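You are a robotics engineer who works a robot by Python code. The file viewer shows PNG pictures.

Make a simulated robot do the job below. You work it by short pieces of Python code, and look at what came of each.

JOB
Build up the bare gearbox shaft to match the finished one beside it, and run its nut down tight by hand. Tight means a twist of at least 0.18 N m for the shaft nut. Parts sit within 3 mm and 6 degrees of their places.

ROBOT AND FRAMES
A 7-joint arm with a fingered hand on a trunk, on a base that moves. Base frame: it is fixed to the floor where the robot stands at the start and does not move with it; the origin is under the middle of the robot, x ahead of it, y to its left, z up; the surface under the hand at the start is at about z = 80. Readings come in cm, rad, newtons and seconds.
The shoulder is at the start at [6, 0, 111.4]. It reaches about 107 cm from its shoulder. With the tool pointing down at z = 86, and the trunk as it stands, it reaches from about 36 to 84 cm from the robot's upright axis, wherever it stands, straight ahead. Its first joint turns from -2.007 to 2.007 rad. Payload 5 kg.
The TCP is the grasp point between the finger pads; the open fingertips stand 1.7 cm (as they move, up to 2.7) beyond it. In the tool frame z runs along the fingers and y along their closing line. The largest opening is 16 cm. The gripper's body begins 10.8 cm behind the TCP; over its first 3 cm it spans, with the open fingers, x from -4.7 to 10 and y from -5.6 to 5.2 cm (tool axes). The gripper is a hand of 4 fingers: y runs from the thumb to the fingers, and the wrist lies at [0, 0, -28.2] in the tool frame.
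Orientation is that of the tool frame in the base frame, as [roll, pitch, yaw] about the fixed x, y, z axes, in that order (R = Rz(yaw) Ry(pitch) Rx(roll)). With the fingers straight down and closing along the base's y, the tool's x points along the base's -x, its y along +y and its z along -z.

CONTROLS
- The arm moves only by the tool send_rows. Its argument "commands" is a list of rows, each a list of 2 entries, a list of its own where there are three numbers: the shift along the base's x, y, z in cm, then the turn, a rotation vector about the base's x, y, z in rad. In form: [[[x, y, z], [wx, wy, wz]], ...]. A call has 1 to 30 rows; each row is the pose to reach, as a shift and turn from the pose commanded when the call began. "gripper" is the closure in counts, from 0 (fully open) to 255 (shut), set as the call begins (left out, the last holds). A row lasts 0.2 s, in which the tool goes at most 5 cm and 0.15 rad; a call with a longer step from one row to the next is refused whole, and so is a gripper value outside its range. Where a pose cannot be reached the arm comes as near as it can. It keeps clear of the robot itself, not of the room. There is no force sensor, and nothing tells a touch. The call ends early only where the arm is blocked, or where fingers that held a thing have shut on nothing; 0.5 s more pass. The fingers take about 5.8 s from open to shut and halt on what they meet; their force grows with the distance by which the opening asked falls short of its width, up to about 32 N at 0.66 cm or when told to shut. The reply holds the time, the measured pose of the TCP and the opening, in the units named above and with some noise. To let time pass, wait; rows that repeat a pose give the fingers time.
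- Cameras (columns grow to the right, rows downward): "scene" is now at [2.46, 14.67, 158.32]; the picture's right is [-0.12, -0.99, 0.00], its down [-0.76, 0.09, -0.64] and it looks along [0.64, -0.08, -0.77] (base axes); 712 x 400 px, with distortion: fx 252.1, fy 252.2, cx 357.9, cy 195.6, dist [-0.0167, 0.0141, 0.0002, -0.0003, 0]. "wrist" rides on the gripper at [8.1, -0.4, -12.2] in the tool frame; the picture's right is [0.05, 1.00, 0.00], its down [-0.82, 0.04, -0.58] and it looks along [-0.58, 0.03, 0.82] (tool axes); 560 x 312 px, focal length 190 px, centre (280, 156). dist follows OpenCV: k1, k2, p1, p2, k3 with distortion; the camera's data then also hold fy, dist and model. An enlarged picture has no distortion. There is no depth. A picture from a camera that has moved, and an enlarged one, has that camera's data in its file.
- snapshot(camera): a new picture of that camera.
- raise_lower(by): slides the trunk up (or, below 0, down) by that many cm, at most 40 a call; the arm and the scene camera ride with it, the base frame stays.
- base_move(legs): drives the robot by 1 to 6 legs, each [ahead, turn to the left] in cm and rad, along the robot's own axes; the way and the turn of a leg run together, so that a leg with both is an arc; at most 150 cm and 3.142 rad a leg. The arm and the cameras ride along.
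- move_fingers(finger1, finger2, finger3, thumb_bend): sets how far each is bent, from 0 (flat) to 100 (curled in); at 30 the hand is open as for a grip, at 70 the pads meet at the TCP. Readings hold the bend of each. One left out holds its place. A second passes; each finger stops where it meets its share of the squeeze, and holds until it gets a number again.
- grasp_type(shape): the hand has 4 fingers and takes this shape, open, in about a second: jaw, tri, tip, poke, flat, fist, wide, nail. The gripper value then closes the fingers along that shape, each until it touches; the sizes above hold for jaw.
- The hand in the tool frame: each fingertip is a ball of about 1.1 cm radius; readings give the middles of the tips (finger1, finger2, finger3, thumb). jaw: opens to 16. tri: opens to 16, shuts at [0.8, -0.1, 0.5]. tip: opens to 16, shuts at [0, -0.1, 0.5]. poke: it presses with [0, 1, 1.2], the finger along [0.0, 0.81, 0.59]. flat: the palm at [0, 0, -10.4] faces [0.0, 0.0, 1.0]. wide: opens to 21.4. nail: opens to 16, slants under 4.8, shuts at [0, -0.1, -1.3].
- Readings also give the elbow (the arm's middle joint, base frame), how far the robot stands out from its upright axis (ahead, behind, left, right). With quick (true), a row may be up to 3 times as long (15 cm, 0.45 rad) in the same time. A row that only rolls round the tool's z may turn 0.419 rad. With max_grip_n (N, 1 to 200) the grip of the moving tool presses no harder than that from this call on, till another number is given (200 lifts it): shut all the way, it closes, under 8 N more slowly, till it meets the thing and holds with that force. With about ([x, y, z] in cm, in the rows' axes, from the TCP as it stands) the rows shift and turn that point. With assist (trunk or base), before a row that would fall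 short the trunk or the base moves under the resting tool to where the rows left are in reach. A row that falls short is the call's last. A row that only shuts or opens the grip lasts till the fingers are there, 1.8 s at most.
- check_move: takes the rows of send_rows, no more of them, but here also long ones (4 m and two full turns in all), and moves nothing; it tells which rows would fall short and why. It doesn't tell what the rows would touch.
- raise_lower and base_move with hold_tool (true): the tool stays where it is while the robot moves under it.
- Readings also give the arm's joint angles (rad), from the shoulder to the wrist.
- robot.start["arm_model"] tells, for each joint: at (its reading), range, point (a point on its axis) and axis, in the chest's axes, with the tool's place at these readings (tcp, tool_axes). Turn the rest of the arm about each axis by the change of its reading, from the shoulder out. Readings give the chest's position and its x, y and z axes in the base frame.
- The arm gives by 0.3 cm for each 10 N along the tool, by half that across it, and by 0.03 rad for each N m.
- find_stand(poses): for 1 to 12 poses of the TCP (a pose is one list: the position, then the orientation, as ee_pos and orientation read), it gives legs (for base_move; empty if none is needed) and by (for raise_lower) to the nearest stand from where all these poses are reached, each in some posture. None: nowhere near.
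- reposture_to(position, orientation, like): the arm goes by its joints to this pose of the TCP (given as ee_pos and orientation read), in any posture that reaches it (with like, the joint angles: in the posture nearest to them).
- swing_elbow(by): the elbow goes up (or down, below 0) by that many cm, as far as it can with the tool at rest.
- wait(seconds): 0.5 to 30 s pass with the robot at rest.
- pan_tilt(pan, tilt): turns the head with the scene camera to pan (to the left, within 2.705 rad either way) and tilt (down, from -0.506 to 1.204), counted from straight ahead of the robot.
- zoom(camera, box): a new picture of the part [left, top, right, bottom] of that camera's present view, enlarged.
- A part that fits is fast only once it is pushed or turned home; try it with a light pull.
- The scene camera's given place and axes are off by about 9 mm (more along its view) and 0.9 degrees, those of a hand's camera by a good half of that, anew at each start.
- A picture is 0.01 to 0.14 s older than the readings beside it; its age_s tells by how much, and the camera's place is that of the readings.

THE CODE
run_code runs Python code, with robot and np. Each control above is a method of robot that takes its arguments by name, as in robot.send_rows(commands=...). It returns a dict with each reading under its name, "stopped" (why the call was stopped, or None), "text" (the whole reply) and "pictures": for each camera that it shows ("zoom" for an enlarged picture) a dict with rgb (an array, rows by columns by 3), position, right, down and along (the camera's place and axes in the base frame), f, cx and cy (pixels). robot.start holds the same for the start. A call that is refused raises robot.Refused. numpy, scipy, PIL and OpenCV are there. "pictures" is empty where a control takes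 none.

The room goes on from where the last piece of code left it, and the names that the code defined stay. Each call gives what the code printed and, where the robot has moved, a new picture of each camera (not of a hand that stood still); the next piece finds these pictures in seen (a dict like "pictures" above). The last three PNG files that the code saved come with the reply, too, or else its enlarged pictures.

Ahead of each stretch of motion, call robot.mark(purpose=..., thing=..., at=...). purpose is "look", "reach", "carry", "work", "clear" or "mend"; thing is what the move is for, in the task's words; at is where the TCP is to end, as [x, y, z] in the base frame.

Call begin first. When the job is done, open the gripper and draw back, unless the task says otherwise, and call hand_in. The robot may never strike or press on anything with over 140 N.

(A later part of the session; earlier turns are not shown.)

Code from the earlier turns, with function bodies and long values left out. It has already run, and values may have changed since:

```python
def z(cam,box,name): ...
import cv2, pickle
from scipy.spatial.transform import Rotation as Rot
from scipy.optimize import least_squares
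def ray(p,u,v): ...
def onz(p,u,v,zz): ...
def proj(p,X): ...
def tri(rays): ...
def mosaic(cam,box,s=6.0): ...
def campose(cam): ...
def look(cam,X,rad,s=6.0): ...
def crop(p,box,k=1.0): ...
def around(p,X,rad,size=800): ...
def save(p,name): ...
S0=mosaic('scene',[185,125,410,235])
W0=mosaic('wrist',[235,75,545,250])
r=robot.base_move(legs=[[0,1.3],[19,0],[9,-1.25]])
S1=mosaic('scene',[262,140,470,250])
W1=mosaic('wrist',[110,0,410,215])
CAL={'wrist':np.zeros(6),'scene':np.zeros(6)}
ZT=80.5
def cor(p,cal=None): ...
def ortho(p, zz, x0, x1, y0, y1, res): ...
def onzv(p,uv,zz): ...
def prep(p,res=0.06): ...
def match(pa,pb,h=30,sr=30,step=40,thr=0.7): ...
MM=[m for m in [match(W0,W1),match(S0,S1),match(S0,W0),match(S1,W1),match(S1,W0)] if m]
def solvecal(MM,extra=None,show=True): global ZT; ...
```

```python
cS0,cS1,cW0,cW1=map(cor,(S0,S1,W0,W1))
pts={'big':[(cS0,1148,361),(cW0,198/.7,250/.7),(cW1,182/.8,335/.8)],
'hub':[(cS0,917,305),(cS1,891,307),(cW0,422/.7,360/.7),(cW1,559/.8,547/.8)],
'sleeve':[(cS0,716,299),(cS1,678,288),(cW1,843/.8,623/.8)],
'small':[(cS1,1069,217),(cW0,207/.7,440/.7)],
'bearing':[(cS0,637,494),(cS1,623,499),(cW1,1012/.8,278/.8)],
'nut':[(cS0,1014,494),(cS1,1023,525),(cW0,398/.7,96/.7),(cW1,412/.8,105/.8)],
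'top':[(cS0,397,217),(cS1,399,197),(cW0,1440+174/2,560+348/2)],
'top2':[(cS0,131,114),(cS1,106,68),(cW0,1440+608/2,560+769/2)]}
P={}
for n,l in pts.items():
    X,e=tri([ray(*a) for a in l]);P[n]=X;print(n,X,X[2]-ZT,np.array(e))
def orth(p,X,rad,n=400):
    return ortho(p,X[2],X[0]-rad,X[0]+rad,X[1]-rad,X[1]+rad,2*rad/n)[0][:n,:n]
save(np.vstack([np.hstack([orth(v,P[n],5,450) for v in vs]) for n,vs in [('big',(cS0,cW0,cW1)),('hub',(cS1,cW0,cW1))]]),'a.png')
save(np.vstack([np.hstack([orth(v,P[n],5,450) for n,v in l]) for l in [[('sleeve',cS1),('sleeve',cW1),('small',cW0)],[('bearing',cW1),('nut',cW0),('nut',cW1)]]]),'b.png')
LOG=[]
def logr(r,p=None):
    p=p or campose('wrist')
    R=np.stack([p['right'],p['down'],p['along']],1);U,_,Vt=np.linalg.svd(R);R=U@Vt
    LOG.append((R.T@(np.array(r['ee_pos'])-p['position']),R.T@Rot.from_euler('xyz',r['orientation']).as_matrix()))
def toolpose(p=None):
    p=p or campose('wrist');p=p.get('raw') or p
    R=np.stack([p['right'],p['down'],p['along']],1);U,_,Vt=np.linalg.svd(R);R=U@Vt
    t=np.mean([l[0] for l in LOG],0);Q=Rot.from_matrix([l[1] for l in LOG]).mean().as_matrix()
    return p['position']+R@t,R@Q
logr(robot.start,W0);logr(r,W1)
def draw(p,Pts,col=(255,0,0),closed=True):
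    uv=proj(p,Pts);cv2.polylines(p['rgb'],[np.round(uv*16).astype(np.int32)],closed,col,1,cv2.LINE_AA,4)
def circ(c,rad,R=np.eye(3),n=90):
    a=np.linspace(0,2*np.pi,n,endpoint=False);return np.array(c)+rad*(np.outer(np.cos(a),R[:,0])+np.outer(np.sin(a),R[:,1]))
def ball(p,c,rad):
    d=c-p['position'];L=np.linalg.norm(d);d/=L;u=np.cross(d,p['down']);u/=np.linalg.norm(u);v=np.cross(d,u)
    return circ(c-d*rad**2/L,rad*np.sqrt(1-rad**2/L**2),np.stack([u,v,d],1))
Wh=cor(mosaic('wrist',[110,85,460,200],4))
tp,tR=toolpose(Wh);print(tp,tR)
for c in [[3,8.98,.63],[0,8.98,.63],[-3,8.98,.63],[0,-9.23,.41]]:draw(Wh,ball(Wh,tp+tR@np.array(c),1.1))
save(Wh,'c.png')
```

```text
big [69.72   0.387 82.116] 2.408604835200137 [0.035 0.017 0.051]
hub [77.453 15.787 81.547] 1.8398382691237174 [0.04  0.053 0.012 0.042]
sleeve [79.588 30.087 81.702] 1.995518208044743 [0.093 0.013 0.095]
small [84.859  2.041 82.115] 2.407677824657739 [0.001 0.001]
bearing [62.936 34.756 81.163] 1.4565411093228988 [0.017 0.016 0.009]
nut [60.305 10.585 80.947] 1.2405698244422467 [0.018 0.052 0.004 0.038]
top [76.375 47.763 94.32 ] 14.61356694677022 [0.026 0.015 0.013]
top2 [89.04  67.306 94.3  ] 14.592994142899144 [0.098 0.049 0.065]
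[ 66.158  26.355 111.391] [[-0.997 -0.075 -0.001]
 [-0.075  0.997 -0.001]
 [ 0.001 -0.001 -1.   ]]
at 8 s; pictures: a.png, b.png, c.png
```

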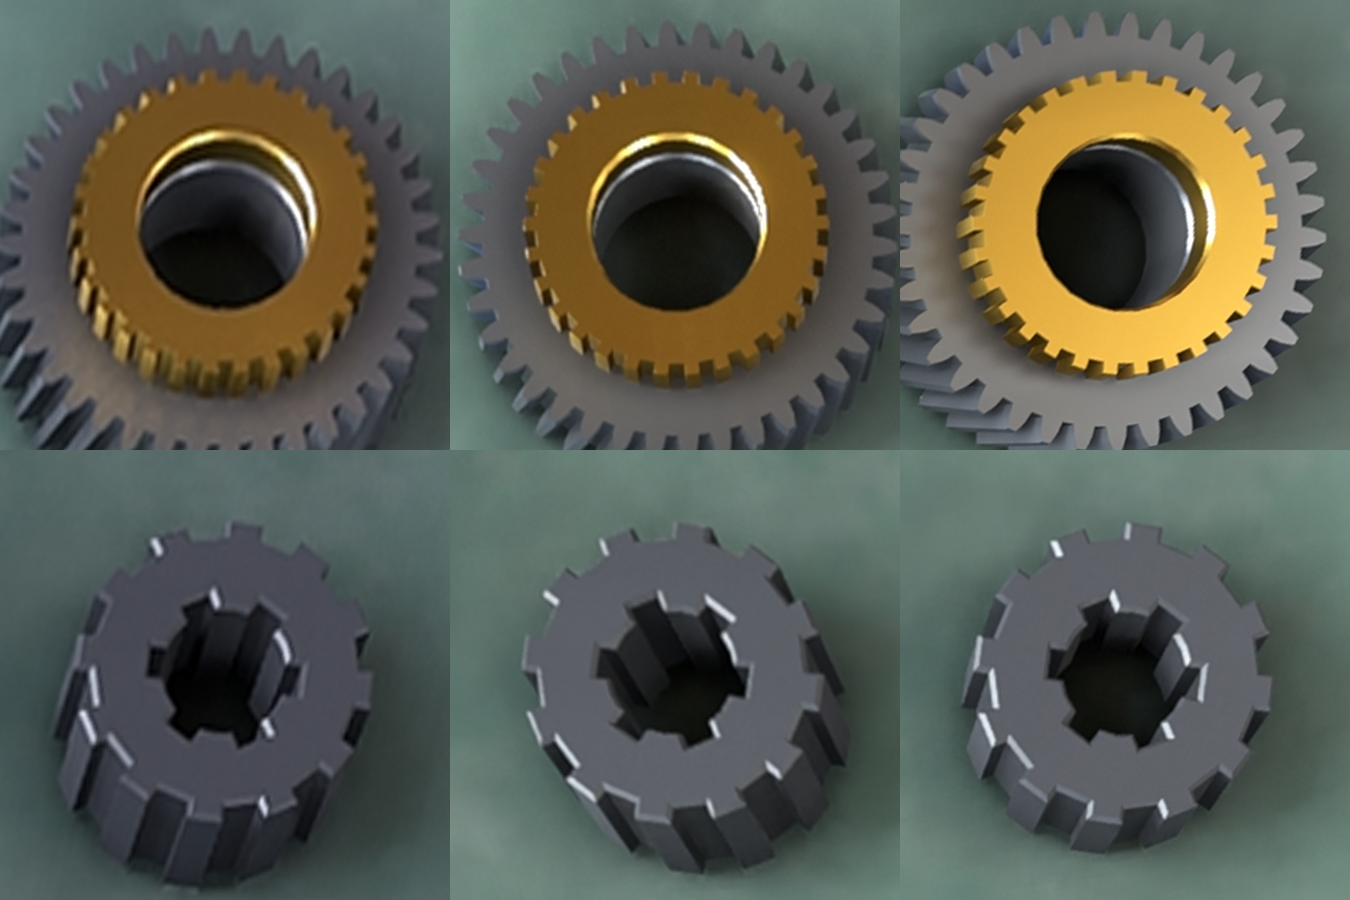

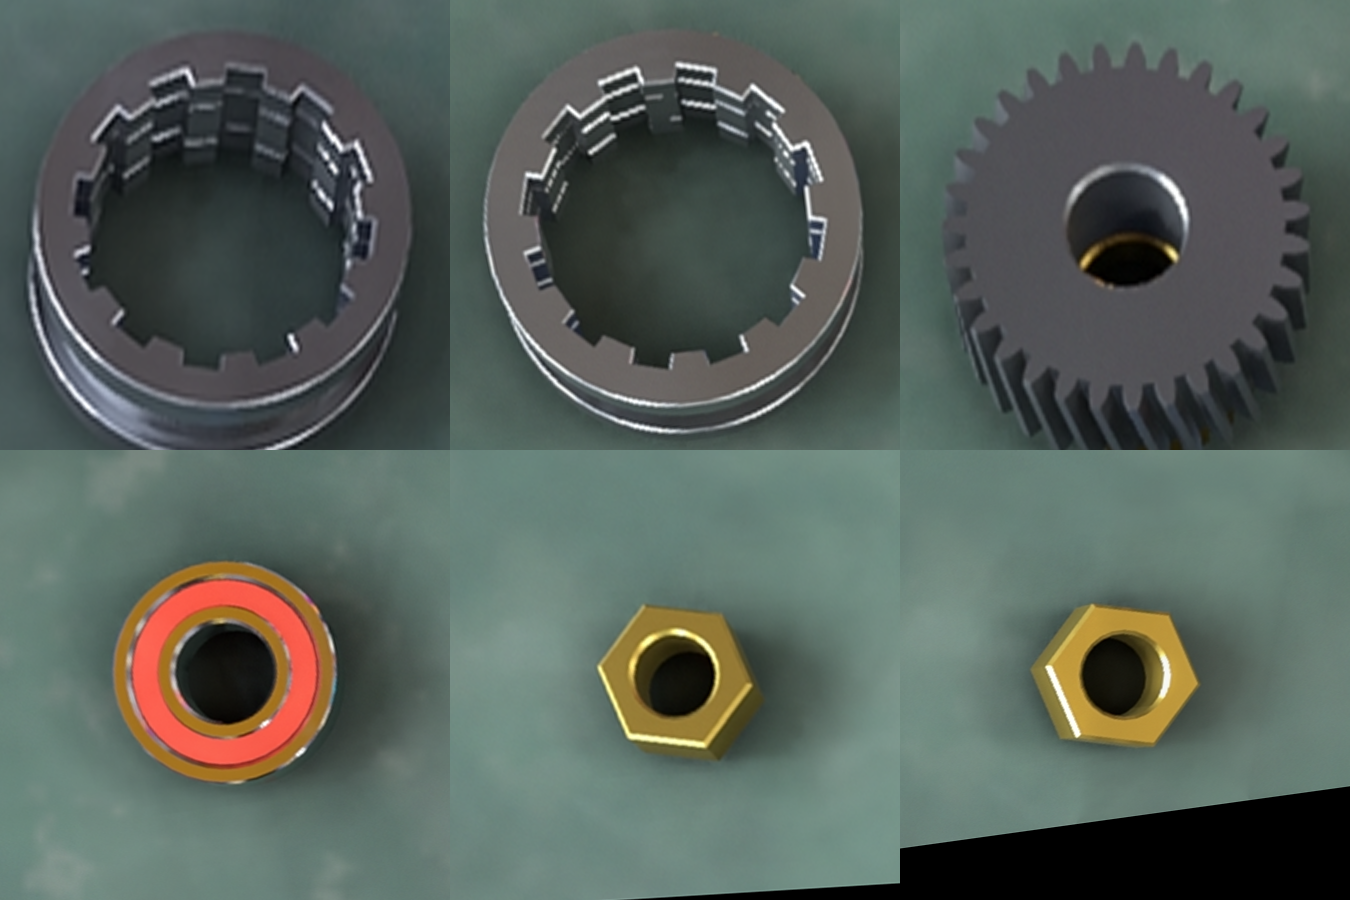

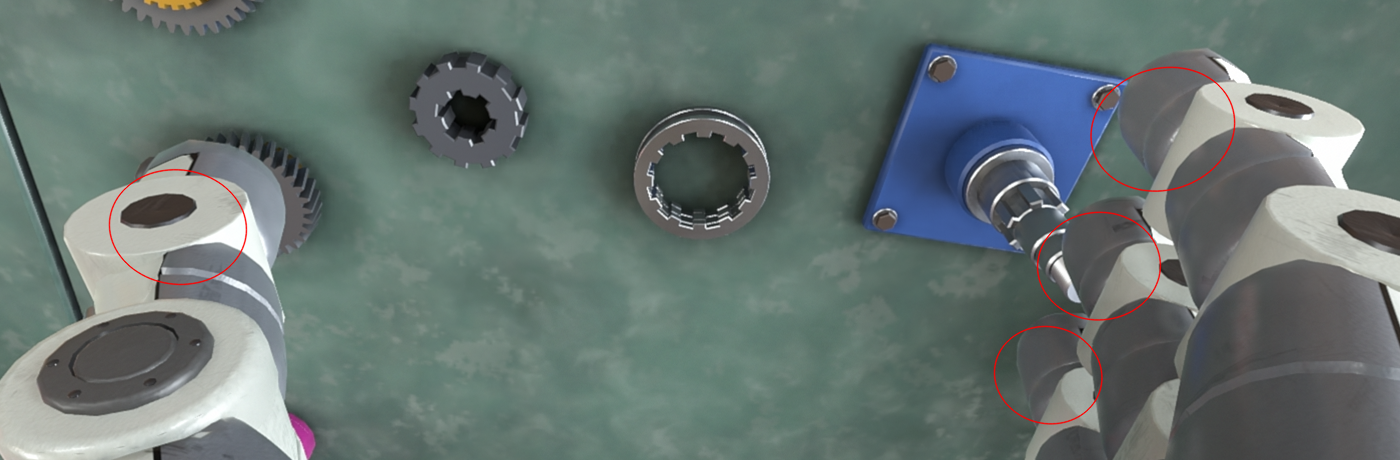

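```python
sil=[([3,8.98,.63],[(1118,110),(1123,85),(1140,66),(1165,55),(1190,49)]),([0,8.98,.63],[(1063,250),(1070,222),(1088,205),(1110,198)]),([-3,8.98,.63],[(1017,362),(1023,335),(1040,319),(1060,314)]),([0,-9.23,.41],[(286,215),(278,182),(258,157),(230,144),(200,140)])]
def tipres(cal,zt=None):
    q=cor(Wh,cal);o=[]
    tp,tR=toolpose(Wh)
    for c,l in sil:
        C=tp+tR@np.array(c)
        for u,v in l:
            a,d=ray(q,u,v);o.append(np.linalg.norm(np.cross(C-a,d))-1.1)
    return np.array(o)/0.15
solvecal(MM,tipres);print(tipres(CAL)*.15)
def retri():
    for n,l in pts.items():
        X,e=tri([ray(cor(a[0]),*a[1:]) for a in l]);P[n]=X;print(n,X,round(X[2]-ZT,2))
retri()
T=P['top']
prof=[(0,0.8),(-2.0,0.8),(-2.0,1.0),(-3.4,1.0),(-3.4,1.2),(-5.8,1.2),(-5.8,1.6),(-7.6,1.75),(-10.0,1.75),(-10.0,2.4),(-10.6,2.7),(-13.6,2.8)]
ims=[]
for v in (S0,S1,W1):
    q=around(cor(v),T-[0,0,7],7.5,1000)
    for dz,rad in prof:draw(q,circ(T+[0,0,dz],rad))
    ims.append(q['rgb'])
save(np.hstack([ims[0][:,200:800],ims[1][:,200:800]]),'a.png');save(ims[2],'b.png')
```

```text
wrist [-0.33   0.375 -0.152] [-0.289  0.532 -0.244] sd [0.064 0.057 0.125] [0.008 0.011 0.01 ]
scene [-0.154  0.236 -1.302] [ 0.112 -0.314 -0.083] sd [0.06  0.059 0.113] [0.01  0.01  0.009]
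ZT 80.0198172534848 0.10798184331026349
160 [-0.007 -0.   ] [0.01  0.011]
267 [0.005 0.001] [0.01  0.009]
145 [0.009 0.003] [0.015 0.009]
213 [-0.01  -0.004] [0.013 0.01 ]
121 [0.009 0.008] [0.012 0.012]
[ 0.017  0.07   0.049 -0.03  -0.045  0.004 -0.001 -0.029 -0.084  0.041 -0.016 -0.067 -0.135  0.081  0.067  0.122  0.144  0.191]
big [70.033 -0.241 82.432] 2.41
hub [77.793 15.171 81.862] 1.84
sleeve [79.947 29.487 82.018] 2.0
small [85.193  1.399 82.43 ] 2.41
bearing [63.278 34.18  81.478] 1.46
nut [60.617  9.982 81.262] 1.24
top [76.749 47.19  94.652] 14.63
top2 [89.452 66.744 94.632] 14.61
at 8 s; pictures: a.png, b.png
```

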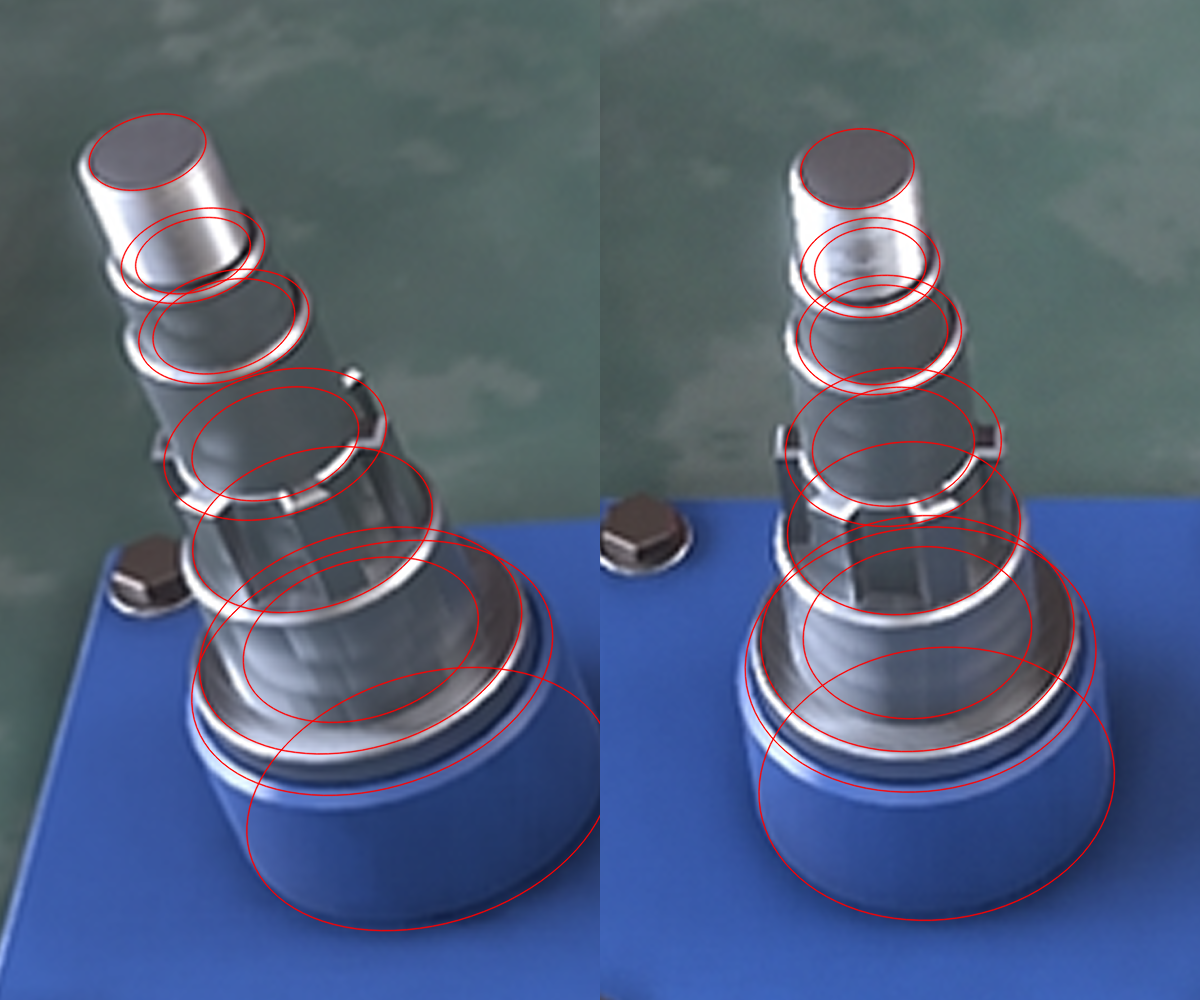

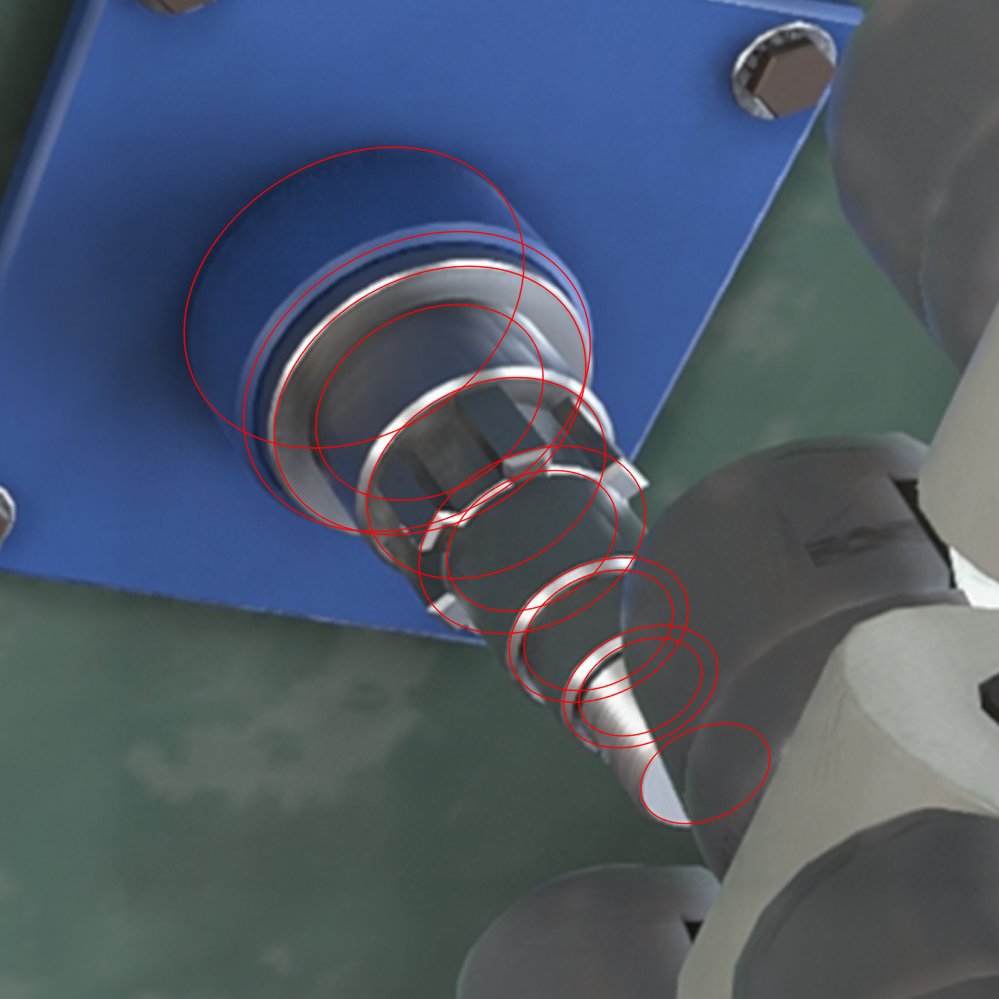

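```python
from scipy.special import comb
RD=np.diag([-1.,1,-1])
def Ry_(yaw):return Rot.from_euler('z',yaw).as_matrix()@RD
def yawof(R):return np.arctan2(-R[0,1],R[1,1])
tp,tR=toolpose()
CMD={'p':tp.copy(),'R':tR.copy()}
def plan(ctrl,R1=None,vmax=4.0,wmax=0.13,turn=(0,1),rv=None,nmin=2):
    C=np.array([CMD['p']]+[np.array(c,float) for c in ctrl]);n=len(C)-1
    u=np.linspace(0,1,600)
    B=sum(comb(n,i)*np.outer(u**i*(1-u)**(n-i),C[i]) for i in range(n+1))
    s=np.r_[0,np.cumsum(np.linalg.norm(np.diff(B,axis=0),axis=1))]+u*1e-6
    if rv is None: rv=np.zeros(3) if R1 is None else Rot.from_matrix(R1@CMD['R'].T).as_rotvec()
    rv=np.array(rv,float)
    for N in range(nmin,31):
        t=(np.arange(N)+0.5);a=min(3.0,N/2)
        v=np.minimum(1,np.minimum(t,N-t)/a);f=np.cumsum(v)/v.sum()
        pp=np.stack([np.interp(f*s[-1],s,B[:,k]) for k in range(3)],1)-CMD['p']
        g=np.clip((f-turn[0])/(turn[1]-turn[0]),0,1);ww=np.outer(g,rv)
        if np.linalg.norm(np.diff(np.vstack([[0,0,0],pp]),axis=0),axis=1).max()<=vmax and np.linalg.norm(np.diff(np.vstack([[0,0,0],ww]),axis=0),axis=1).max()<=wmax:break
    return [[a.tolist(),b.tolist()] for a,b in zip(pp,ww)]
HIST=[]
def state(r,verbose=True):
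    p=campose('wrist');logr(r,p);tp,tR=toolpose(p)
    e=Rot.from_matrix(tR@CMD['R'].T).as_rotvec()
    HIST.append(dict(t=r['time'],tp=tp,tR=tR,cp=CMD['p'].copy(),cR=CMD['R'].copy(),tips=np.array(r['fingertips']),op=r['opening'],q=r['joint angles'],shape=r['shape'],bend=r['bend']))
    if verbose:
        print('t',r['time'],'stopped',r['stopped'],'| tcp',tp,'err',tp-CMD['p'],'yaw %.4f'%yawof(tR),'z-axis',tR[:,2],'rot err mrad',e*1e3)
        print('  open',r['opening'],'bend',r['bend'],'tips',r['fingertips']);print('  q',r['joint angles'],'chest',r['chest position'],'elbow',r['elbow'])
    return tp,tR
def send(rows,verbose=True,**kw):
    global last
    last=r=robot.send_rows(commands=rows,**kw)
    CMD['p']=CMD['p']+np.array(rows[-1][0]);CMD['R']=Rot.from_rotvec(rows[-1][1]).as_matrix()@CMD['R']
    if r['stopped']:print(r['text'])
    state(r,verbose);return r
def cnt(o):return int(round(255*(1-o/16)))
G=P['big'];tgt=[G[0],G[1],88]
rows=plan([[G[0],G[1]+3,104],tgt],Ry_(-0.35),turn=(0,0.85))
print(len(rows),robot.check_move(commands=rows)['text'])
robot.mark(purpose='reach',thing='big gear',at=[G[0],G[1],82.8])
r=send(rows,gripper=cnt(12))
```

```text
13 every row is in reach
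fingertips at the last pose, as now bent (base frame): [[70.2, 9.3, 87.4], [73.1, 8.3, 87.4], [75.9, 7.2, 87.4], [66.8, -8.8, 87.6]]
t 11.0 stopped None | tcp [69.946 -0.277 87.968] err [-0.087 -0.037 -0.032] yaw -0.3467 z-axis [ 0.001  0.    -1.   ] rot err mrad [ 0.012 -1.472  3.33 ]
  open 11.87 bend [40.0, 40.0, 40.0, 41.0] tips [[3.05, 7.02, 0.68], [0.05, 6.95, 0.66], [-2.95, 7.07, 0.66], [0.0, -7.17, 0.41]]
  q [0.454, 0.649, -0.073, 1.669, -0.192, 0.962, -1.957] chest [11.28, 23.8, 111.31] elbow [41.71, 13.89, 139.77]
at 11 s; pictures: scene, wrist
```

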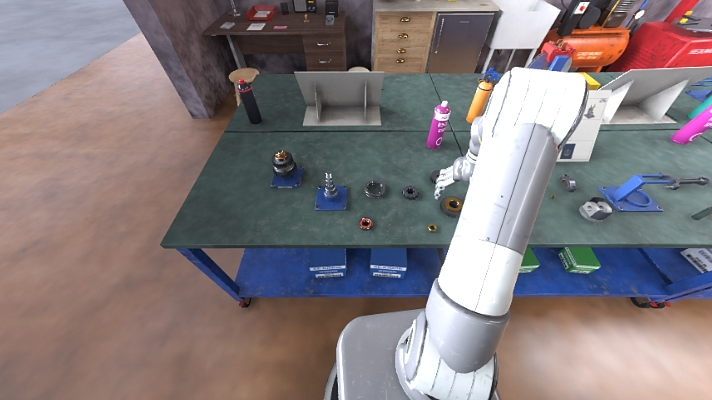

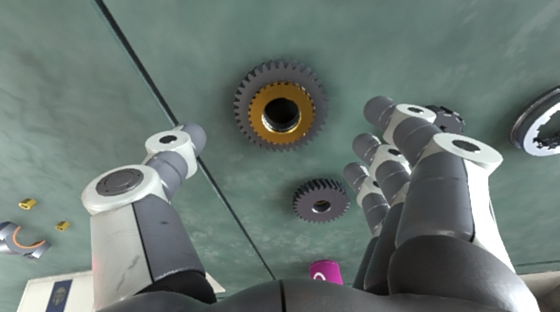

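```python
W2=mosaic('wrist',[170,0,560,240],3)
W2g=mosaic('wrist',[228,52,355,226],6)
for b in (W0,W1,S1):
    m=match(W2,b,step=25)
    if m:MM.append(m)
solvecal(MM,tipres);retri()
def edgepts(p,c,rad,R=np.eye(3),w=0.15,sign=0,n=120,arc=None,chan=None,thr=2.0):
    g=p['rgb'].astype(np.float32);g=g.mean(2) if chan is None else g@np.array(chan,np.float32)
    g=cv2.GaussianBlur(g,(0,0),1.0)
    a=np.linspace(0,2*np.pi,n,endpoint=False) if arc is None else np.radians(np.concatenate([np.linspace(x,y,max(3,int(n*(y-x)/360))) for x,y in arc]))
    rr=rad+np.linspace(-w,w,61)
    D=np.outer(np.cos(a),R[:,0])+np.outer(np.sin(a),R[:,1])
    uv=proj(p,np.array(c)+D[:,None,:]*rr[None,:,None]).astype(np.float32)
    I=cv2.remap(g,uv[...,0],uv[...,1],cv2.INTER_CUBIC,borderMode=cv2.BORDER_REPLICATE)
    from scipy.ndimage import gaussian_filter1d
    d=gaussian_filter1d(I,1.5,axis=1,order=1,mode='nearest')/np.linalg.norm(uv[:,1]-uv[:,0],axis=1)[:,None]
    d=np.abs(d) if sign==0 else d*sign
    k=d.argmax(1);ok=(d.max(1)>thr)&(k>1)&(k<59)
    return uv[np.arange(len(a)),k][ok].astype(float)
G=P['big']
q=around(cor(W2g),G,6,900)
draw(q,circ(G,3.35));draw(q,circ(G,2.0));draw(q,circ(G-[0,0,.6],4.95));draw(q,circ(G-[0,0,2.3],1.9),(0,255,0));save(q,'a.png')
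G2=P['small'];q=around(cor(W2g),G2,5,700);draw(q,circ(G2,4.05));draw(q,circ(G2,1.4));save(q,'b.png')
```

```text
wrist [ 0.093  0.149 -0.069] [-0.382  0.493 -0.301] sd [0.015 0.048 0.07 ] [0.006 0.006 0.004]
scene [-0.42   0.548 -1.22 ] [ 0.179 -0.354 -0.127] sd [0.016 0.055 0.066] [0.009 0.007 0.003]
ZT 79.91409057873295 0.08442016679039624
160 [-0.01  -0.009] [0.011 0.02 ]
267 [ 0.004 -0.003] [0.008 0.012]
145 [0.009 0.004] [0.014 0.01 ]
213 [-0.009 -0.012] [0.013 0.016]
121 [0.009 0.013] [0.013 0.015]
50 [ 0.006 -0.001] [0.035 0.032]
62 [-0.007  0.001] [0.032 0.04 ]
37 [-0.016  0.005] [0.043 0.018]
big [69.924  0.134 82.305] 2.39
hub [77.671 15.537 81.74 ] 1.83
sleeve [79.8   29.843 81.911] 2.0
small [85.075  1.784 82.324] 2.41
bearing [63.15  34.517 81.345] 1.43
nut [60.51  10.34  81.126] 1.21
top [76.593 47.528 94.5  ] 14.59
top2 [89.296 67.098 94.47 ] 14.56
at 11 s; pictures: a.png, b.png
```

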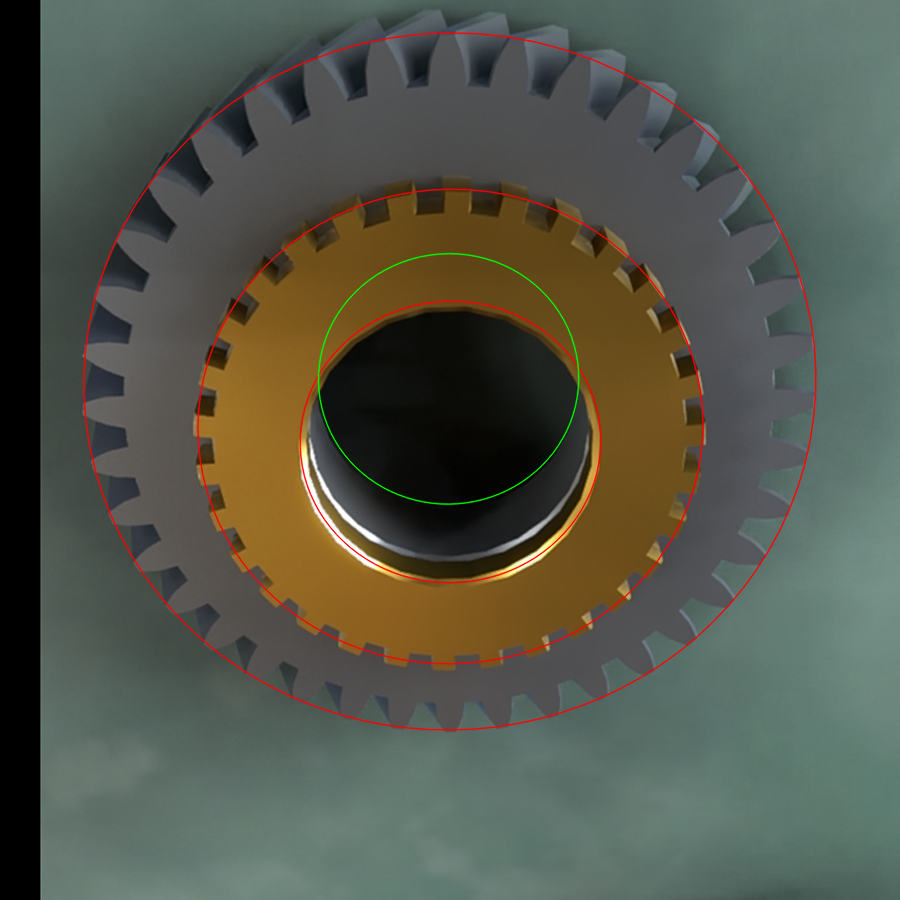

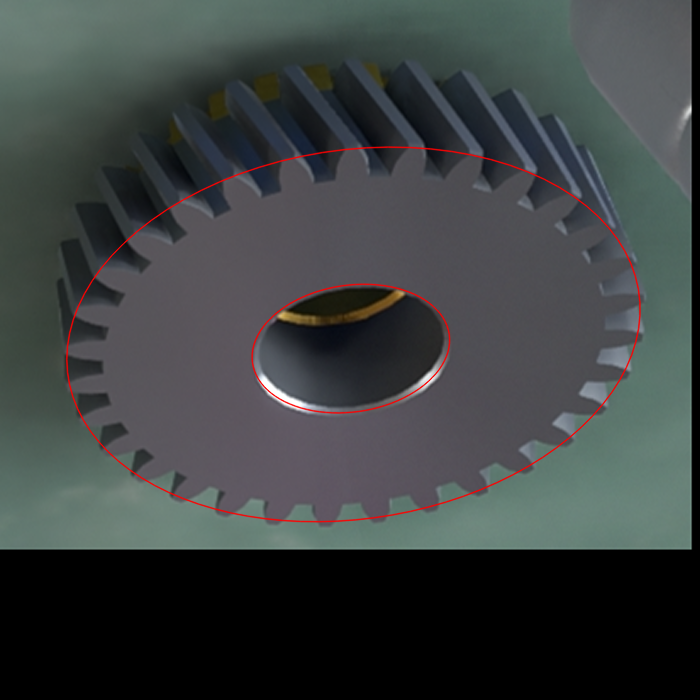

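```python
for k in CAL: CAL[k]=np.r_[CAL[k][:6],0,0,0]
def cor(p,cal=None):
    c=(cal or CAL)[p['cam']]
    raw=p.get('raw') or {k:np.array(p[k],float) for k in('position','right','down','along')}
    R=np.stack([raw['right'],raw['down'],raw['along']],1)
    U,_,Vt=np.linalg.svd(R);R=U@Vt
    R2=R@Rot.from_rotvec(c[3:6]).as_matrix()
    o=p.get('intr',np.zeros(3));f=p['f']/(1+o[0])
    q=dict(p);q.update(raw=raw,position=raw['position']+R@c[:3],right=R2[:,0],down=R2[:,1],along=R2[:,2],intr=c[6:9].copy(),f=f*(1+c[6]),cx=p['cx']+f*(c[7]-o[1]),cy=p['cy']+f*(c[8]-o[2]));return q
def solvecal(MM,extra=None,show=True,si=0.01):
    global ZT
    def parts(x):
        cal={'wrist':x[:9],'scene':x[9:18]}
        return cal,[(onzv(cor(a,cal),ua,x[18])-onzv(cor(b,cal),ub,x[18]))[:,:2] for a,b,ua,ub in MM]
    sg=np.r_[[.3]*3,[.006]*3,[si]*3,[.6]*3,[.01]*3,[si]*3]
    def fn(x):
        cal,rs=parts(x)
        o=[r.ravel()/0.02 for r in rs]+[x[:18]/sg]
        if extra:o.append(extra(cal,x[18]))
        return np.concatenate(o)
    s=least_squares(fn,np.r_[CAL['wrist'],CAL['scene'],ZT],loss='soft_l1',f_scale=1.5,x_scale=np.r_[sg,.3])
    cal,rs=parts(s.x);sd=np.sqrt(np.diag(np.linalg.inv(s.jac.T@s.jac)))
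    CAL.update(cal);ZT=s.x[18]
    if show:
        for n,o in(('wrist',0),('scene',9)):print(n,s.x[o:o+3],np.degrees(s.x[o+3:o+6]),s.x[o+6:o+9]*100,'sd',sd[o:o+3],np.degrees(sd[o+3:o+6]),sd[o+6:o+9]*100)
        print('ZT',ZT,sd[18],'cost',s.cost)
        print([(len(r_),np.median(np.linalg.norm(r_,axis=1)).round(3).item()) for r_ in rs])
    return rs
rs=solvecal(MM,None,si=1e-5)
rs=solvecal(MM,None);retri();print(tipres(CAL)*.15)
import matplotlib;matplotlib.use('Agg');import matplotlib.pyplot as plt
fig,ax=plt.subplots(2,4,figsize=(16,9))
for a,m,r_ in zip(ax.ravel(),MM,rs):
    X=onzv(cor(m[0]),m[2],ZT);a.quiver(X[:,0],X[:,1],r_[:,0].clip(-.2,.2),r_[:,1].clip(-.2,.2),angles='xy',scale_units='xy',scale=0.02);a.set_aspect('equal')
plt.savefig('a.png',dpi=80);plt.close()
```

```text
wrist [ 0.111 -0.083  0.228] [-0.385  0.498 -0.302] [-0.001 -0.    -0.001] sd [0.013 0.182 0.258] [0.005 0.005 0.003] [0.001 0.001 0.001]
scene [-0.434  0.808 -0.942] [ 0.182 -0.357 -0.13 ] [0. 0. 0.] sd [0.013 0.201 0.242] [0.007 0.005 0.003] [0.001 0.001 0.001]
ZT 79.54290735361452 0.3148562025917673 cost 1790.4772457304443
[(160, 0.023), (267, 0.019), (145, 0.019), (213, 0.024), (121, 0.025), (50, 0.059), (62, 0.063), (37, 0.043)]
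wrist [-0.051 -0.248 -0.146] [-0.096  0.579 -0.27 ] [-0.186 -0.3   -0.521] sd [0.053 0.189 0.26 ] [0.016 0.011 0.013] [0.056 0.054 0.041]
scene [-0.117  0.873 -0.778] [-0.253 -0.342 -0.106] [-0.599  0.316  0.721] sd [0.052 0.21  0.593] [0.272 0.009 0.009] [0.569 0.049 0.474]
ZT 79.91453870909334 0.316568453374905 cost 1321.335653555156
[(160, 0.015), (267, 0.017), (145, 0.021), (213, 0.022), (121, 0.02), (50, 0.038), (62, 0.03), (37, 0.033)]
big [69.448  0.184 82.321] 2.41
hub [77.19  15.577 81.75 ] 1.84
sleeve [79.339 29.864 81.898] 1.98
small [84.592  1.859 82.309] 2.39
bearing [62.683 34.504 81.37 ] 1.46
nut [60.036 10.358 81.162] 1.25
top [76.133 47.464 94.474] 14.56
top2 [88.797 66.986 94.456] 14.54
[-0.094  0.195  0.365  0.444  0.529 -0.197  0.15   0.356  0.456 -0.247  0.091  0.315  0.418  0.408  0.616  0.762  0.783  0.763]
Traceback (most recent call last):
  File "code14", line 31, in <module>
    import matplotlib;matplotlib.use('Agg');import matplotlib.pyplot as plt
    ^^^^^^^^^^^^^^^^^
ModuleNotFoundError: No module named 'matplotlib'
at 11 s; pictures: none, as the robot has not moved
```

```python
def quiv(MM,rs,name):
    ims=[]
    for m,r_ in zip(MM,rs):
        X=onzv(cor(m[0]),m[2],ZT);im=np.full((330,480,3),255,np.uint8);im[0]=0;im[:,0]=0
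        for x,e in zip(X,r_.clip(-.2,.2)):
            a=np.array([(82-x[1])*5,(115-x[0])*5]);b=a-e[::-1]*250
            cv2.circle(im,tuple(a.astype(int)),1,(255,0,0),-1);cv2.line(im,tuple(a.astype(int)),tuple(b.astype(int)),(0,0,0),1,cv2.LINE_AA)
        ims.append(im)
    while len(ims)%3:ims.append(ims[0]*0)
    save(np.vstack([np.hstack(ims[i:i+3]) for i in range(0,len(ims),3)]),name)
rs=solvecal(MM,None,si=1e-5,show=False);quiv(MM,rs,'a.png')
def shifted(q,d):
    R=Rot.from_rotvec(d[3:6]).as_matrix();c=np.array([70,20,80.])
    q=dict(q);q.update(position=c+R@(q['position']-c)+d[:3],right=R@q['right'],down=R@q['down'],along=R@q['along']);return q
def test(sel,sgd):
    sg=np.r_[[.3]*3,[.006]*3,[.6]*3,[.01]*3,sgd]
    def parts(x):
        cal={'wrist':np.r_[x[:6],0,0,0],'scene':np.r_[x[6:12],0,0,0]}
        C=lambda a: shifted(cor(a,cal),x[12:18]) if any(a is s for s in sel) else cor(a,cal)
        return [(onzv(C(a),ua,x[18])-onzv(C(b),ub,x[18]))[:,:2] for a,b,ua,ub in MM]
    s=least_squares(lambda x:np.concatenate([r.ravel()/0.02 for r in parts(x)]+[x[:18]/sg]),np.r_[np.zeros(18),80],loss='soft_l1',f_scale=1.5,x_scale=np.r_[sg,.3])
    x=s.x;print(s.cost,x[:3],np.degrees(x[3:6]),x[6:9],np.degrees(x[9:12]),'|',x[12:15],np.degrees(x[15:18]),x[18],[np.median(np.linalg.norm(r_,axis=1)).round(3).item() for r_ in parts(x)])
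test([S0,W0],[.5,.5,1e-4,1e-6,1e-6,.01])
test([W2],[.1,.1,.1,.003,.003,.003])
```

```text
1298.6329389005887 [ 0.671 -0.552 -0.118] [-0.216  1.033 -0.892] [-0.288  1.251 -1.179] [ 0.042 -0.835 -0.696] | [ 0.4   -0.039  0.   ] [-0.    -0.     0.027] 79.72813036103173 [0.016, 0.021, 0.02, 0.02, 0.018, 0.027, 0.027, 0.027]
1231.4393526094834 [ 0.632 -0.181 -0.122] [-0.283  0.589 -0.32 ] [-0.926  0.896 -1.309] [ 0.108 -0.375 -0.156] | [-0.208 -0.022 -0.08 ] [ 0.017  0.018 -0.1  ] 79.76495206553577 [0.017, 0.018, 0.019, 0.022, 0.022, 0.022, 0.016, 0.02]
at 11 s; pictures: a.png
```

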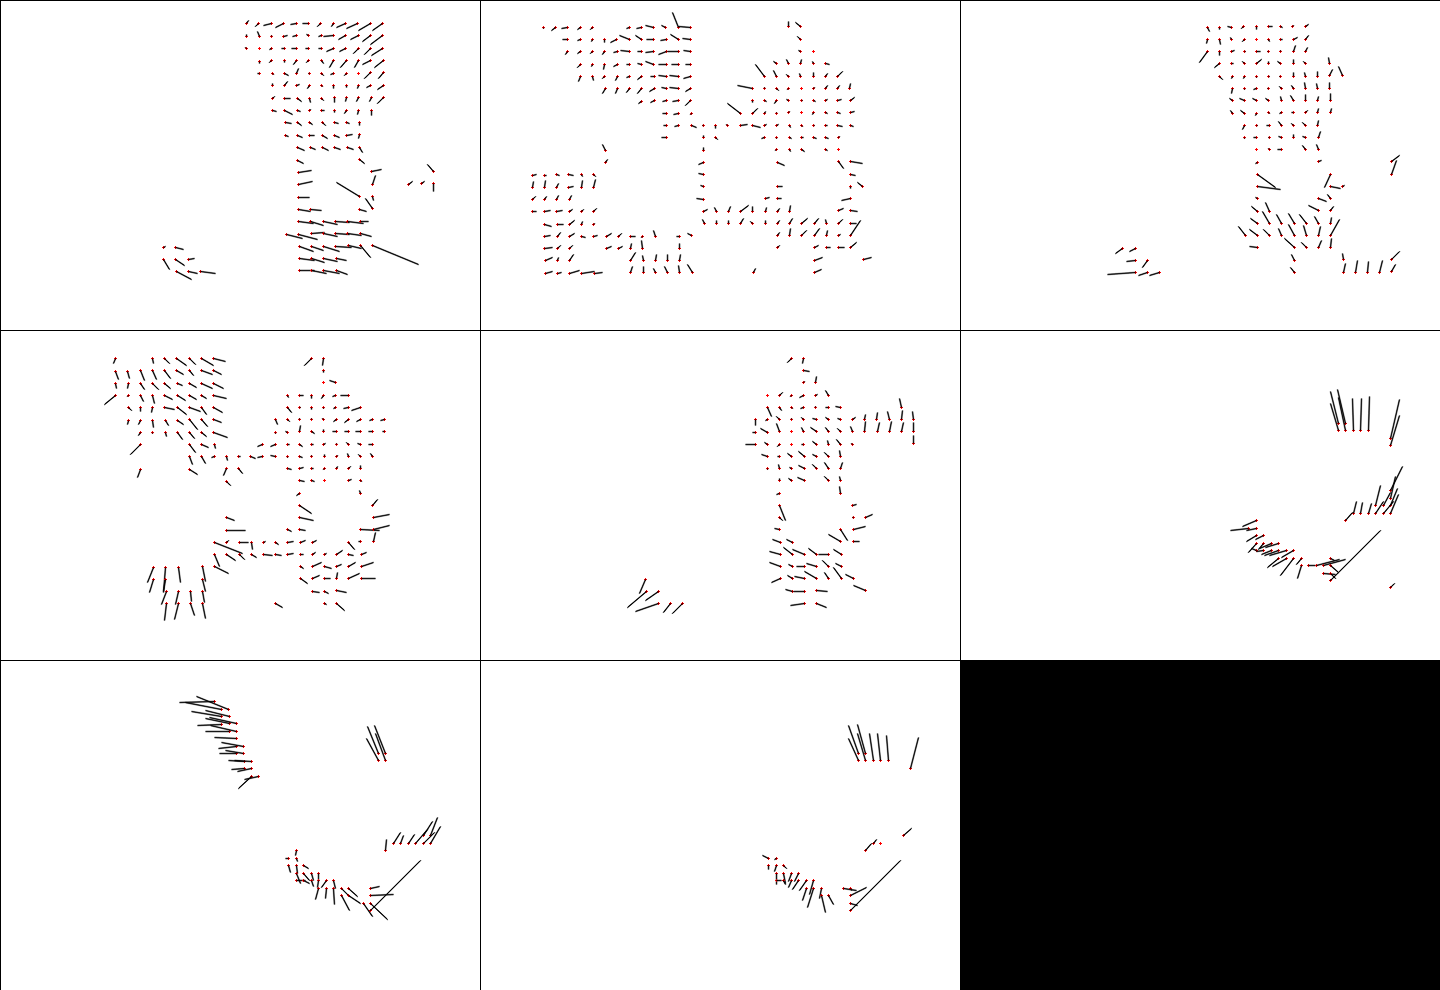

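```python
for l in LOG:print(l[0],Rot.from_matrix(l[1]@LOG[0][1].T).as_rotvec()*1e3)
np.set_printoptions(precision=4)
p=campose('scene');print(p['position'],p['along'],p['right']);print(S1['position'],S1['along'],S1['right']);print(S0['position'],S0['along'],S0['right'])
for w in(W0,W1,Wh['raw'],W2,W2g,campose('wrist')):print(w['position'],w['along'],w['right'])
np.set_printoptions(precision=3)
# consistency of zoom levels
a=crop(W2,[(228-170)*3-.25,52*3-.25,(355-170)*3-.25,226*3-.25],2);print(a['cx'],a['cy'],W2g['cx'],W2g['cy'])
ga=a['rgb'].mean(2);gb=W2g['rgb'].mean(2)
for i in range(0,900,200):
    print([np.round(cv2.phaseCorrelate(cv2.GaussianBlur(ga[i:i+200,j:j+200],(0,0),2),cv2.GaussianBlur(gb[i:i+200,j:j+200],(0,0),2),cv2.createHanningWindow((200,200),cv2.CV_64F))[0],2).tolist() for j in range(0,560,180)])
```

```text
[ 0.032 -0.394 14.713] [0. 0. 0.]
[ 0.004 -0.376 14.653] [1.184 1.37  0.406]
[ 0.034 -0.452 14.889] [-1.839  1.618 -1.122]
[ 12.58  38.6  158.33] [ 0.6404 -0.0266 -0.7676] [-0.0415 -0.9991  0.    ]
[ 12.61  38.62 158.32] [ 0.6403 -0.0268 -0.7677] [-0.0417 -0.9991  0.0001]
[  2.46  14.67 158.32] [ 0.6366 -0.0753 -0.7675] [-0.1173 -0.9931  0.0001]
[ 46.77  -2.12 123.61] [ 0.5765  0.0302 -0.8165] [-0.0514  0.9987  0.0006]
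[ 58.06  25.31 123.6 ] [ 0.5729  0.0727 -0.8164] [-0.1268  0.9919 -0.0007]
[ 58.06  25.31 123.6 ] [ 0.5729  0.0727 -0.8164] [-0.1268  0.9919 -0.0007]
[ 62.08   2.08 100.23] [ 0.5543 -0.1679 -0.8152] [0.2911 0.9567 0.0009]
[ 62.08   2.08 100.23] [ 0.5543 -0.1679 -0.8152] [0.2911 0.9567 0.0009]
[ 62.08   2.08 100.23] [ 0.5543 -0.1679 -0.8152] [0.2911 0.9567 0.0009]
311.5 623.5 311.5 623.5
[[0.16, 0.07], [0.08, 0.05], [-0.02, -0.05], [-0.44, 0.52]]
[[0.09, -0.03], [-0.47, -0.51], [0.1, 0.01], [-0.24, 0.0]]
[[0.23, -0.14], [-0.07, 0.05], [0.05, -0.14], [0.05, -0.02]]
[[0.36, 0.16], [-0.1, 0.09], [0.12, -0.32], [-0.08, -0.19]]
[[-0.01, 0.1], [0.03, 0.04], [0.21, 0.06], [0.15, 0.3]]
at 11 s; pictures: none, as the robot has not moved
```

```python
VD={}
def vkey(p):
    r=p.get('raw') or p
    return (p['cam'],)+tuple(np.round(r['position'],2).tolist())+tuple(np.round(r['along'],4).tolist())
def shifted(q,d):
    R=Rot.from_rotvec(d[3:6]).as_matrix()
    q=dict(q);q.update(position=q['position']+d[:3],right=R@q['right'],down=R@q['down'],along=R@q['along']);return q
cor0=cor
def cor(p,cal=None,vd=None):
    q=cor0(p,cal);d=(VD if vd is None else vd).get(vkey(p))
    return q if d is None else shifted(q,d)
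def bundle(MM,extra=None,si=1e-5,sp=0.05,sr=0.001,show=True):
    global ZT
    keys=[]
    for m in MM:
        for a in m[:2]:
            if vkey(a) not in keys:keys.append(vkey(a))
    sg=np.r_[[.3]*3,[.006]*3,[si]*3,[.6]*3,[.01]*3,[si]*3,np.tile([sp]*3+[sr]*3,len(keys))]
    def parts(x):
        cal={'wrist':x[:9],'scene':x[9:18]};vd={k:x[18+6*i:24+6*i] for i,k in enumerate(keys)}
        cache={}
        def C(a):
            if id(a) not in cache:cache[id(a)]=cor(a,cal,vd)
            return cache[id(a)]
        return cal,vd,[(onzv(C(a),ua,x[-1])-onzv(C(b),ub,x[-1]))[:,:2] for a,b,ua,ub in MM]
    def fn(x):
        cal,vd,rs=parts(x)
        e=np.concatenate([r.ravel()/0.02 for r in rs]);e=np.sign(e)*np.sqrt(np.log1p(e**2))
        o=[e,x[:-1]/sg]
        if extra:o.append(extra(cal,x[-1]))
        return np.concatenate(o)
    x0=np.r_[CAL['wrist'],CAL['scene'],np.concatenate([VD.get(k,np.zeros(6)) for k in keys]),ZT]
    s=least_squares(fn,x0,x_scale=np.r_[sg,.3],max_nfev=60)
    cal,vd,rs=parts(s.x);sd=np.sqrt(np.diag(np.linalg.inv(s.jac.T@s.jac)))
    CAL.update(cal);VD.update(vd);ZT=s.x[-1]
    if show:
        for n,o in(('wrist',0),('scene',9)):print(n,s.x[o:o+3],np.degrees(s.x[o+3:o+6]),s.x[o+6:o+9]*100,'sd',sd[o:o+3],np.degrees(sd[o+3:o+6]),sd[o+6:o+9]*100)
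        for k in keys:print(k[:4],VD[k][:3],VD[k][3:]*1e3)
        print('ZT',ZT,sd[-1],'cost',s.cost)
        print([(len(r_),np.median(np.linalg.norm(r_,axis=1)).round(3).item()) for r_ in rs])
    return rs
rs=bundle(MM,si=0.01);rs=bundle(MM);quiv(MM,rs,'a.png');retri()
```

```text
wrist [-0.128  0.062  0.035] [-0.1    0.551 -0.305] [-0.297  0.073 -0.212] sd [0.173 0.208 0.254] [0.11  0.064 0.085] [0.264 0.101 0.216]
scene [-0.152  0.554 -0.461] [-0.373 -0.264 -0.118] [-0.681  0.171  0.803] sd [0.169 0.224 0.462] [0.222 0.076 0.084] [0.462 0.09  0.388]
('wrist', 46.77, -2.12, 123.61) [0.027 0.055 0.02 ] [-0.653 -0.242  0.521]
('wrist', 58.06, 25.31, 123.6) [-0.017 -0.055 -0.014] [0.357 0.26  0.512]
('scene', 2.46, 14.67, 158.32) [-0.026  0.002  0.01 ] [ 0.199 -0.243  0.187]
('scene', 12.61, 38.62, 158.32) [ 0.021  0.002 -0.01 ] [-0.211  0.258 -0.161]
('wrist', 62.08, 2.08, 100.23) [-0.005 -0.003 -0.006] [ 0.375 -0.165 -0.759]
ZT 79.92849995907883 0.2897754389710942 cost 349.92458740240016
[(160, 0.01), (267, 0.014), (145, 0.013), (213, 0.013), (121, 0.014), (50, 0.017), (62, 0.015), (37, 0.019)]
wrist [-0.054 -0.109  0.034] [-0.229  0.565 -0.267] [-0.  0.  0.] sd [0.148 0.194 0.236] [0.035 0.064 0.083] [0.001 0.001 0.001]
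scene [-0.232  0.662 -1.054] [ 0.057 -0.38  -0.096] [0. 0. 0.] sd [0.149 0.208 0.236] [0.042 0.073 0.083] [0.001 0.001 0.001]
('wrist', 46.77, -2.12, 123.61) [0.018 0.063 0.025] [-0.729 -0.374  0.455]
('wrist', 58.06, 25.31, 123.6) [-0.013 -0.071  0.022] [0.64  0.176 0.605]
('scene', 2.46, 14.67, 158.32) [-0.008  0.031 -0.042] [-0.071 -0.348  0.038]
('scene', 12.61, 38.62, 158.32) [ 0.002 -0.029  0.045] [0.079 0.383 0.026]
('wrist', 62.08, 2.08, 100.23) [ 0.001  0.006 -0.049] [ 0.266  0.064 -0.797]
ZT 79.74162730457732 0.2769121617234922 cost 363.4792130473912
[(160, 0.01), (267, 0.016), (145, 0.015), (213, 0.012), (121, 0.013), (50, 0.016), (62, 0.015), (37, 0.019)]
big [69.635  0.067 82.135] 2.39
hub [77.339 15.432 81.584] 1.84
sleeve [79.483 29.7   81.729] 1.99
small [84.706  1.726 82.169] 2.43
bearing [62.868 34.363 81.2  ] 1.46
nut [60.235 10.242 80.985] 1.24
top [76.29  47.339 94.329] 14.59
top2 [88.949 66.857 94.293] 14.55
at 11 s; pictures: a.png
```

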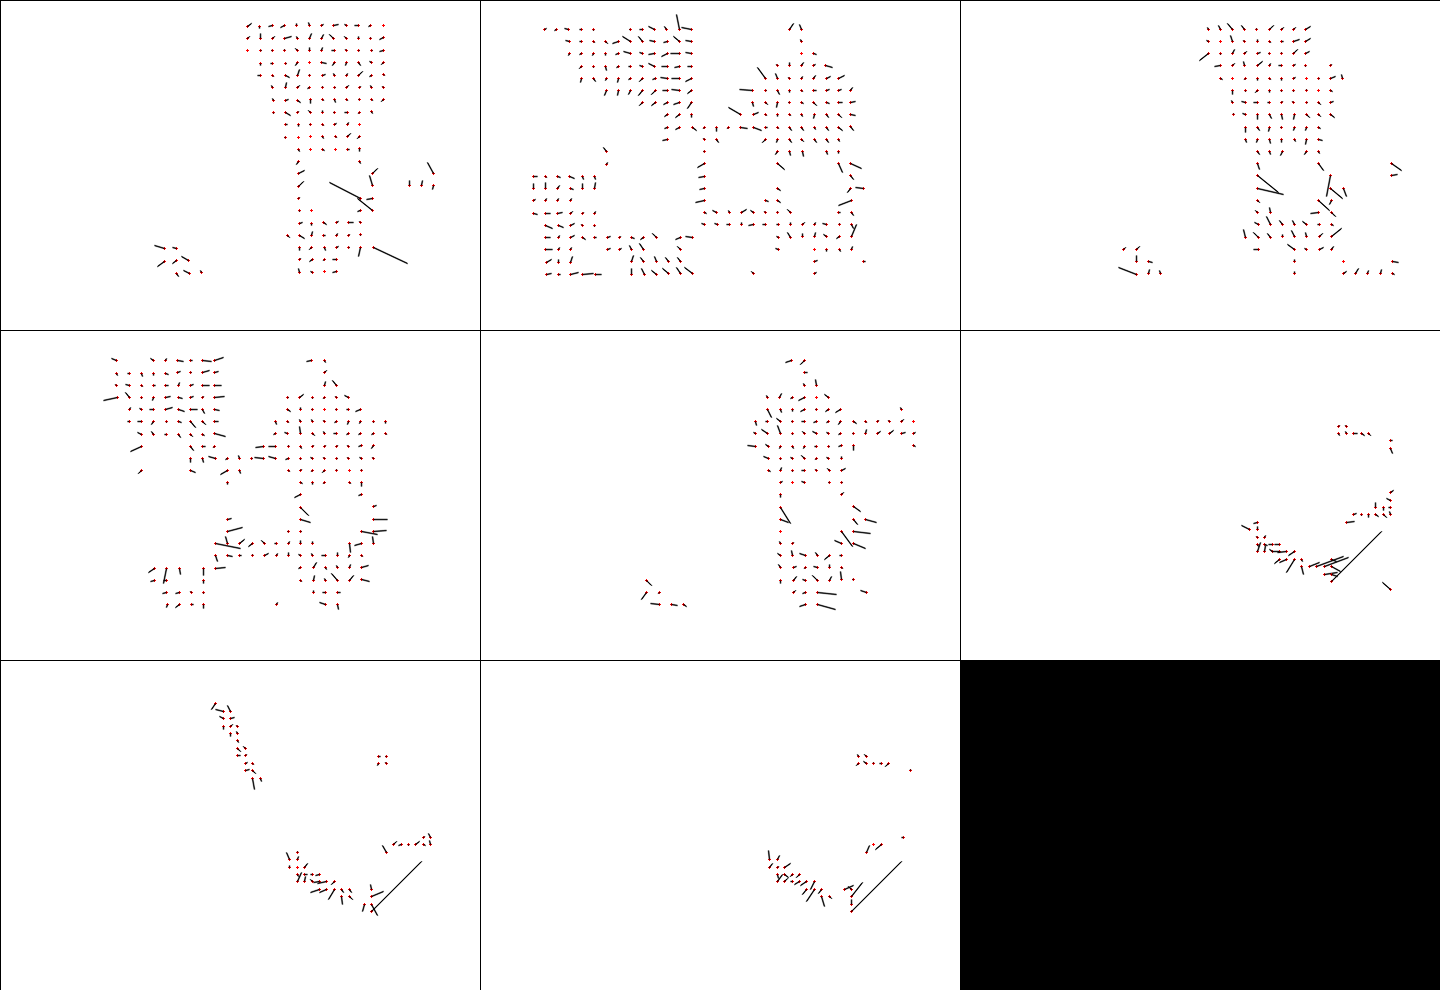

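```python
def tipres(cal,zt=None):
    o=[]
    for Wv,sl in SIL:
        q=cor0(Wv,cal);tp,tR=toolpose(Wv)
        for c,l in sl:
            C=tp+tR@np.array(c)
            for u,v in l:
                a,d=ray(q,u,v);o.append(np.linalg.norm(np.cross(C-a,d))-1.1)
    return np.array(o)/0.2
SIL=[(Wh,sil)]
rs=bundle(MM,tipres);retri()
Wh2=mosaic('wrist',[160,85,410,200],6)
def showtips(Wv,tips,name):
    q=cor0(Wv);q['rgb']=q['rgb'].copy();tp,tR=toolpose(Wv)
    for c in tips:draw(q,ball(q,tp+tR@np.array(c),1.1))
    save(q,name)
showtips(Wh2,[[3,7.01,.66],[0,7.01,.66],[-3,7.01,.66],[0,-7.17,.41]],'a.png')
```

```text
wrist [-0.285  0.312 -0.149] [-0.23   0.521 -0.217] [-0.  0.  0.] sd [0.073 0.063 0.131] [0.035 0.059 0.076] [0.001 0.001 0.001]
scene [-0.084  0.218 -1.209] [ 0.057 -0.333 -0.045] [0. 0. 0.] sd [0.112 0.084 0.149] [0.042 0.068 0.077] [0.001 0.001 0.001]
('wrist', 46.77, -2.12, 123.61) [-0.023  0.052  0.028] [-0.636 -0.307  0.433]
('wrist', 58.06, 25.31, 123.6) [-0.033 -0.103  0.022] [0.698 0.247 0.561]
('scene', 2.46, 14.67, 158.32) [-0.016  0.04  -0.039] [-0.062 -0.343  0.039]
('scene', 12.61, 38.62, 158.32) [ 0.013 -0.038  0.045] [0.069 0.377 0.013]
('wrist', 62.08, 2.08, 100.23) [ 0.059  0.049 -0.056] [ 0.38   0.076 -0.808]
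ZT 80.1192032724511 0.13514178149077488 cost 369.59871595336097
[(160, 0.01), (267, 0.016), (145, 0.014), (213, 0.012), (121, 0.013), (50, 0.017), (62, 0.015), (37, 0.018)]
big [69.853 -0.189 82.514] 2.4
hub [77.578 15.172 81.962] 1.84
sleeve [79.739 29.442 82.107] 1.99
small [84.931  1.452 82.547] 2.43
bearing [63.124 34.127 81.577] 1.46
nut [60.462 10.    81.364] 1.24
top [76.566 47.092 94.711] 14.59
top2 [89.251 66.6   94.674] 14.55
at 11 s; pictures: a.png
```

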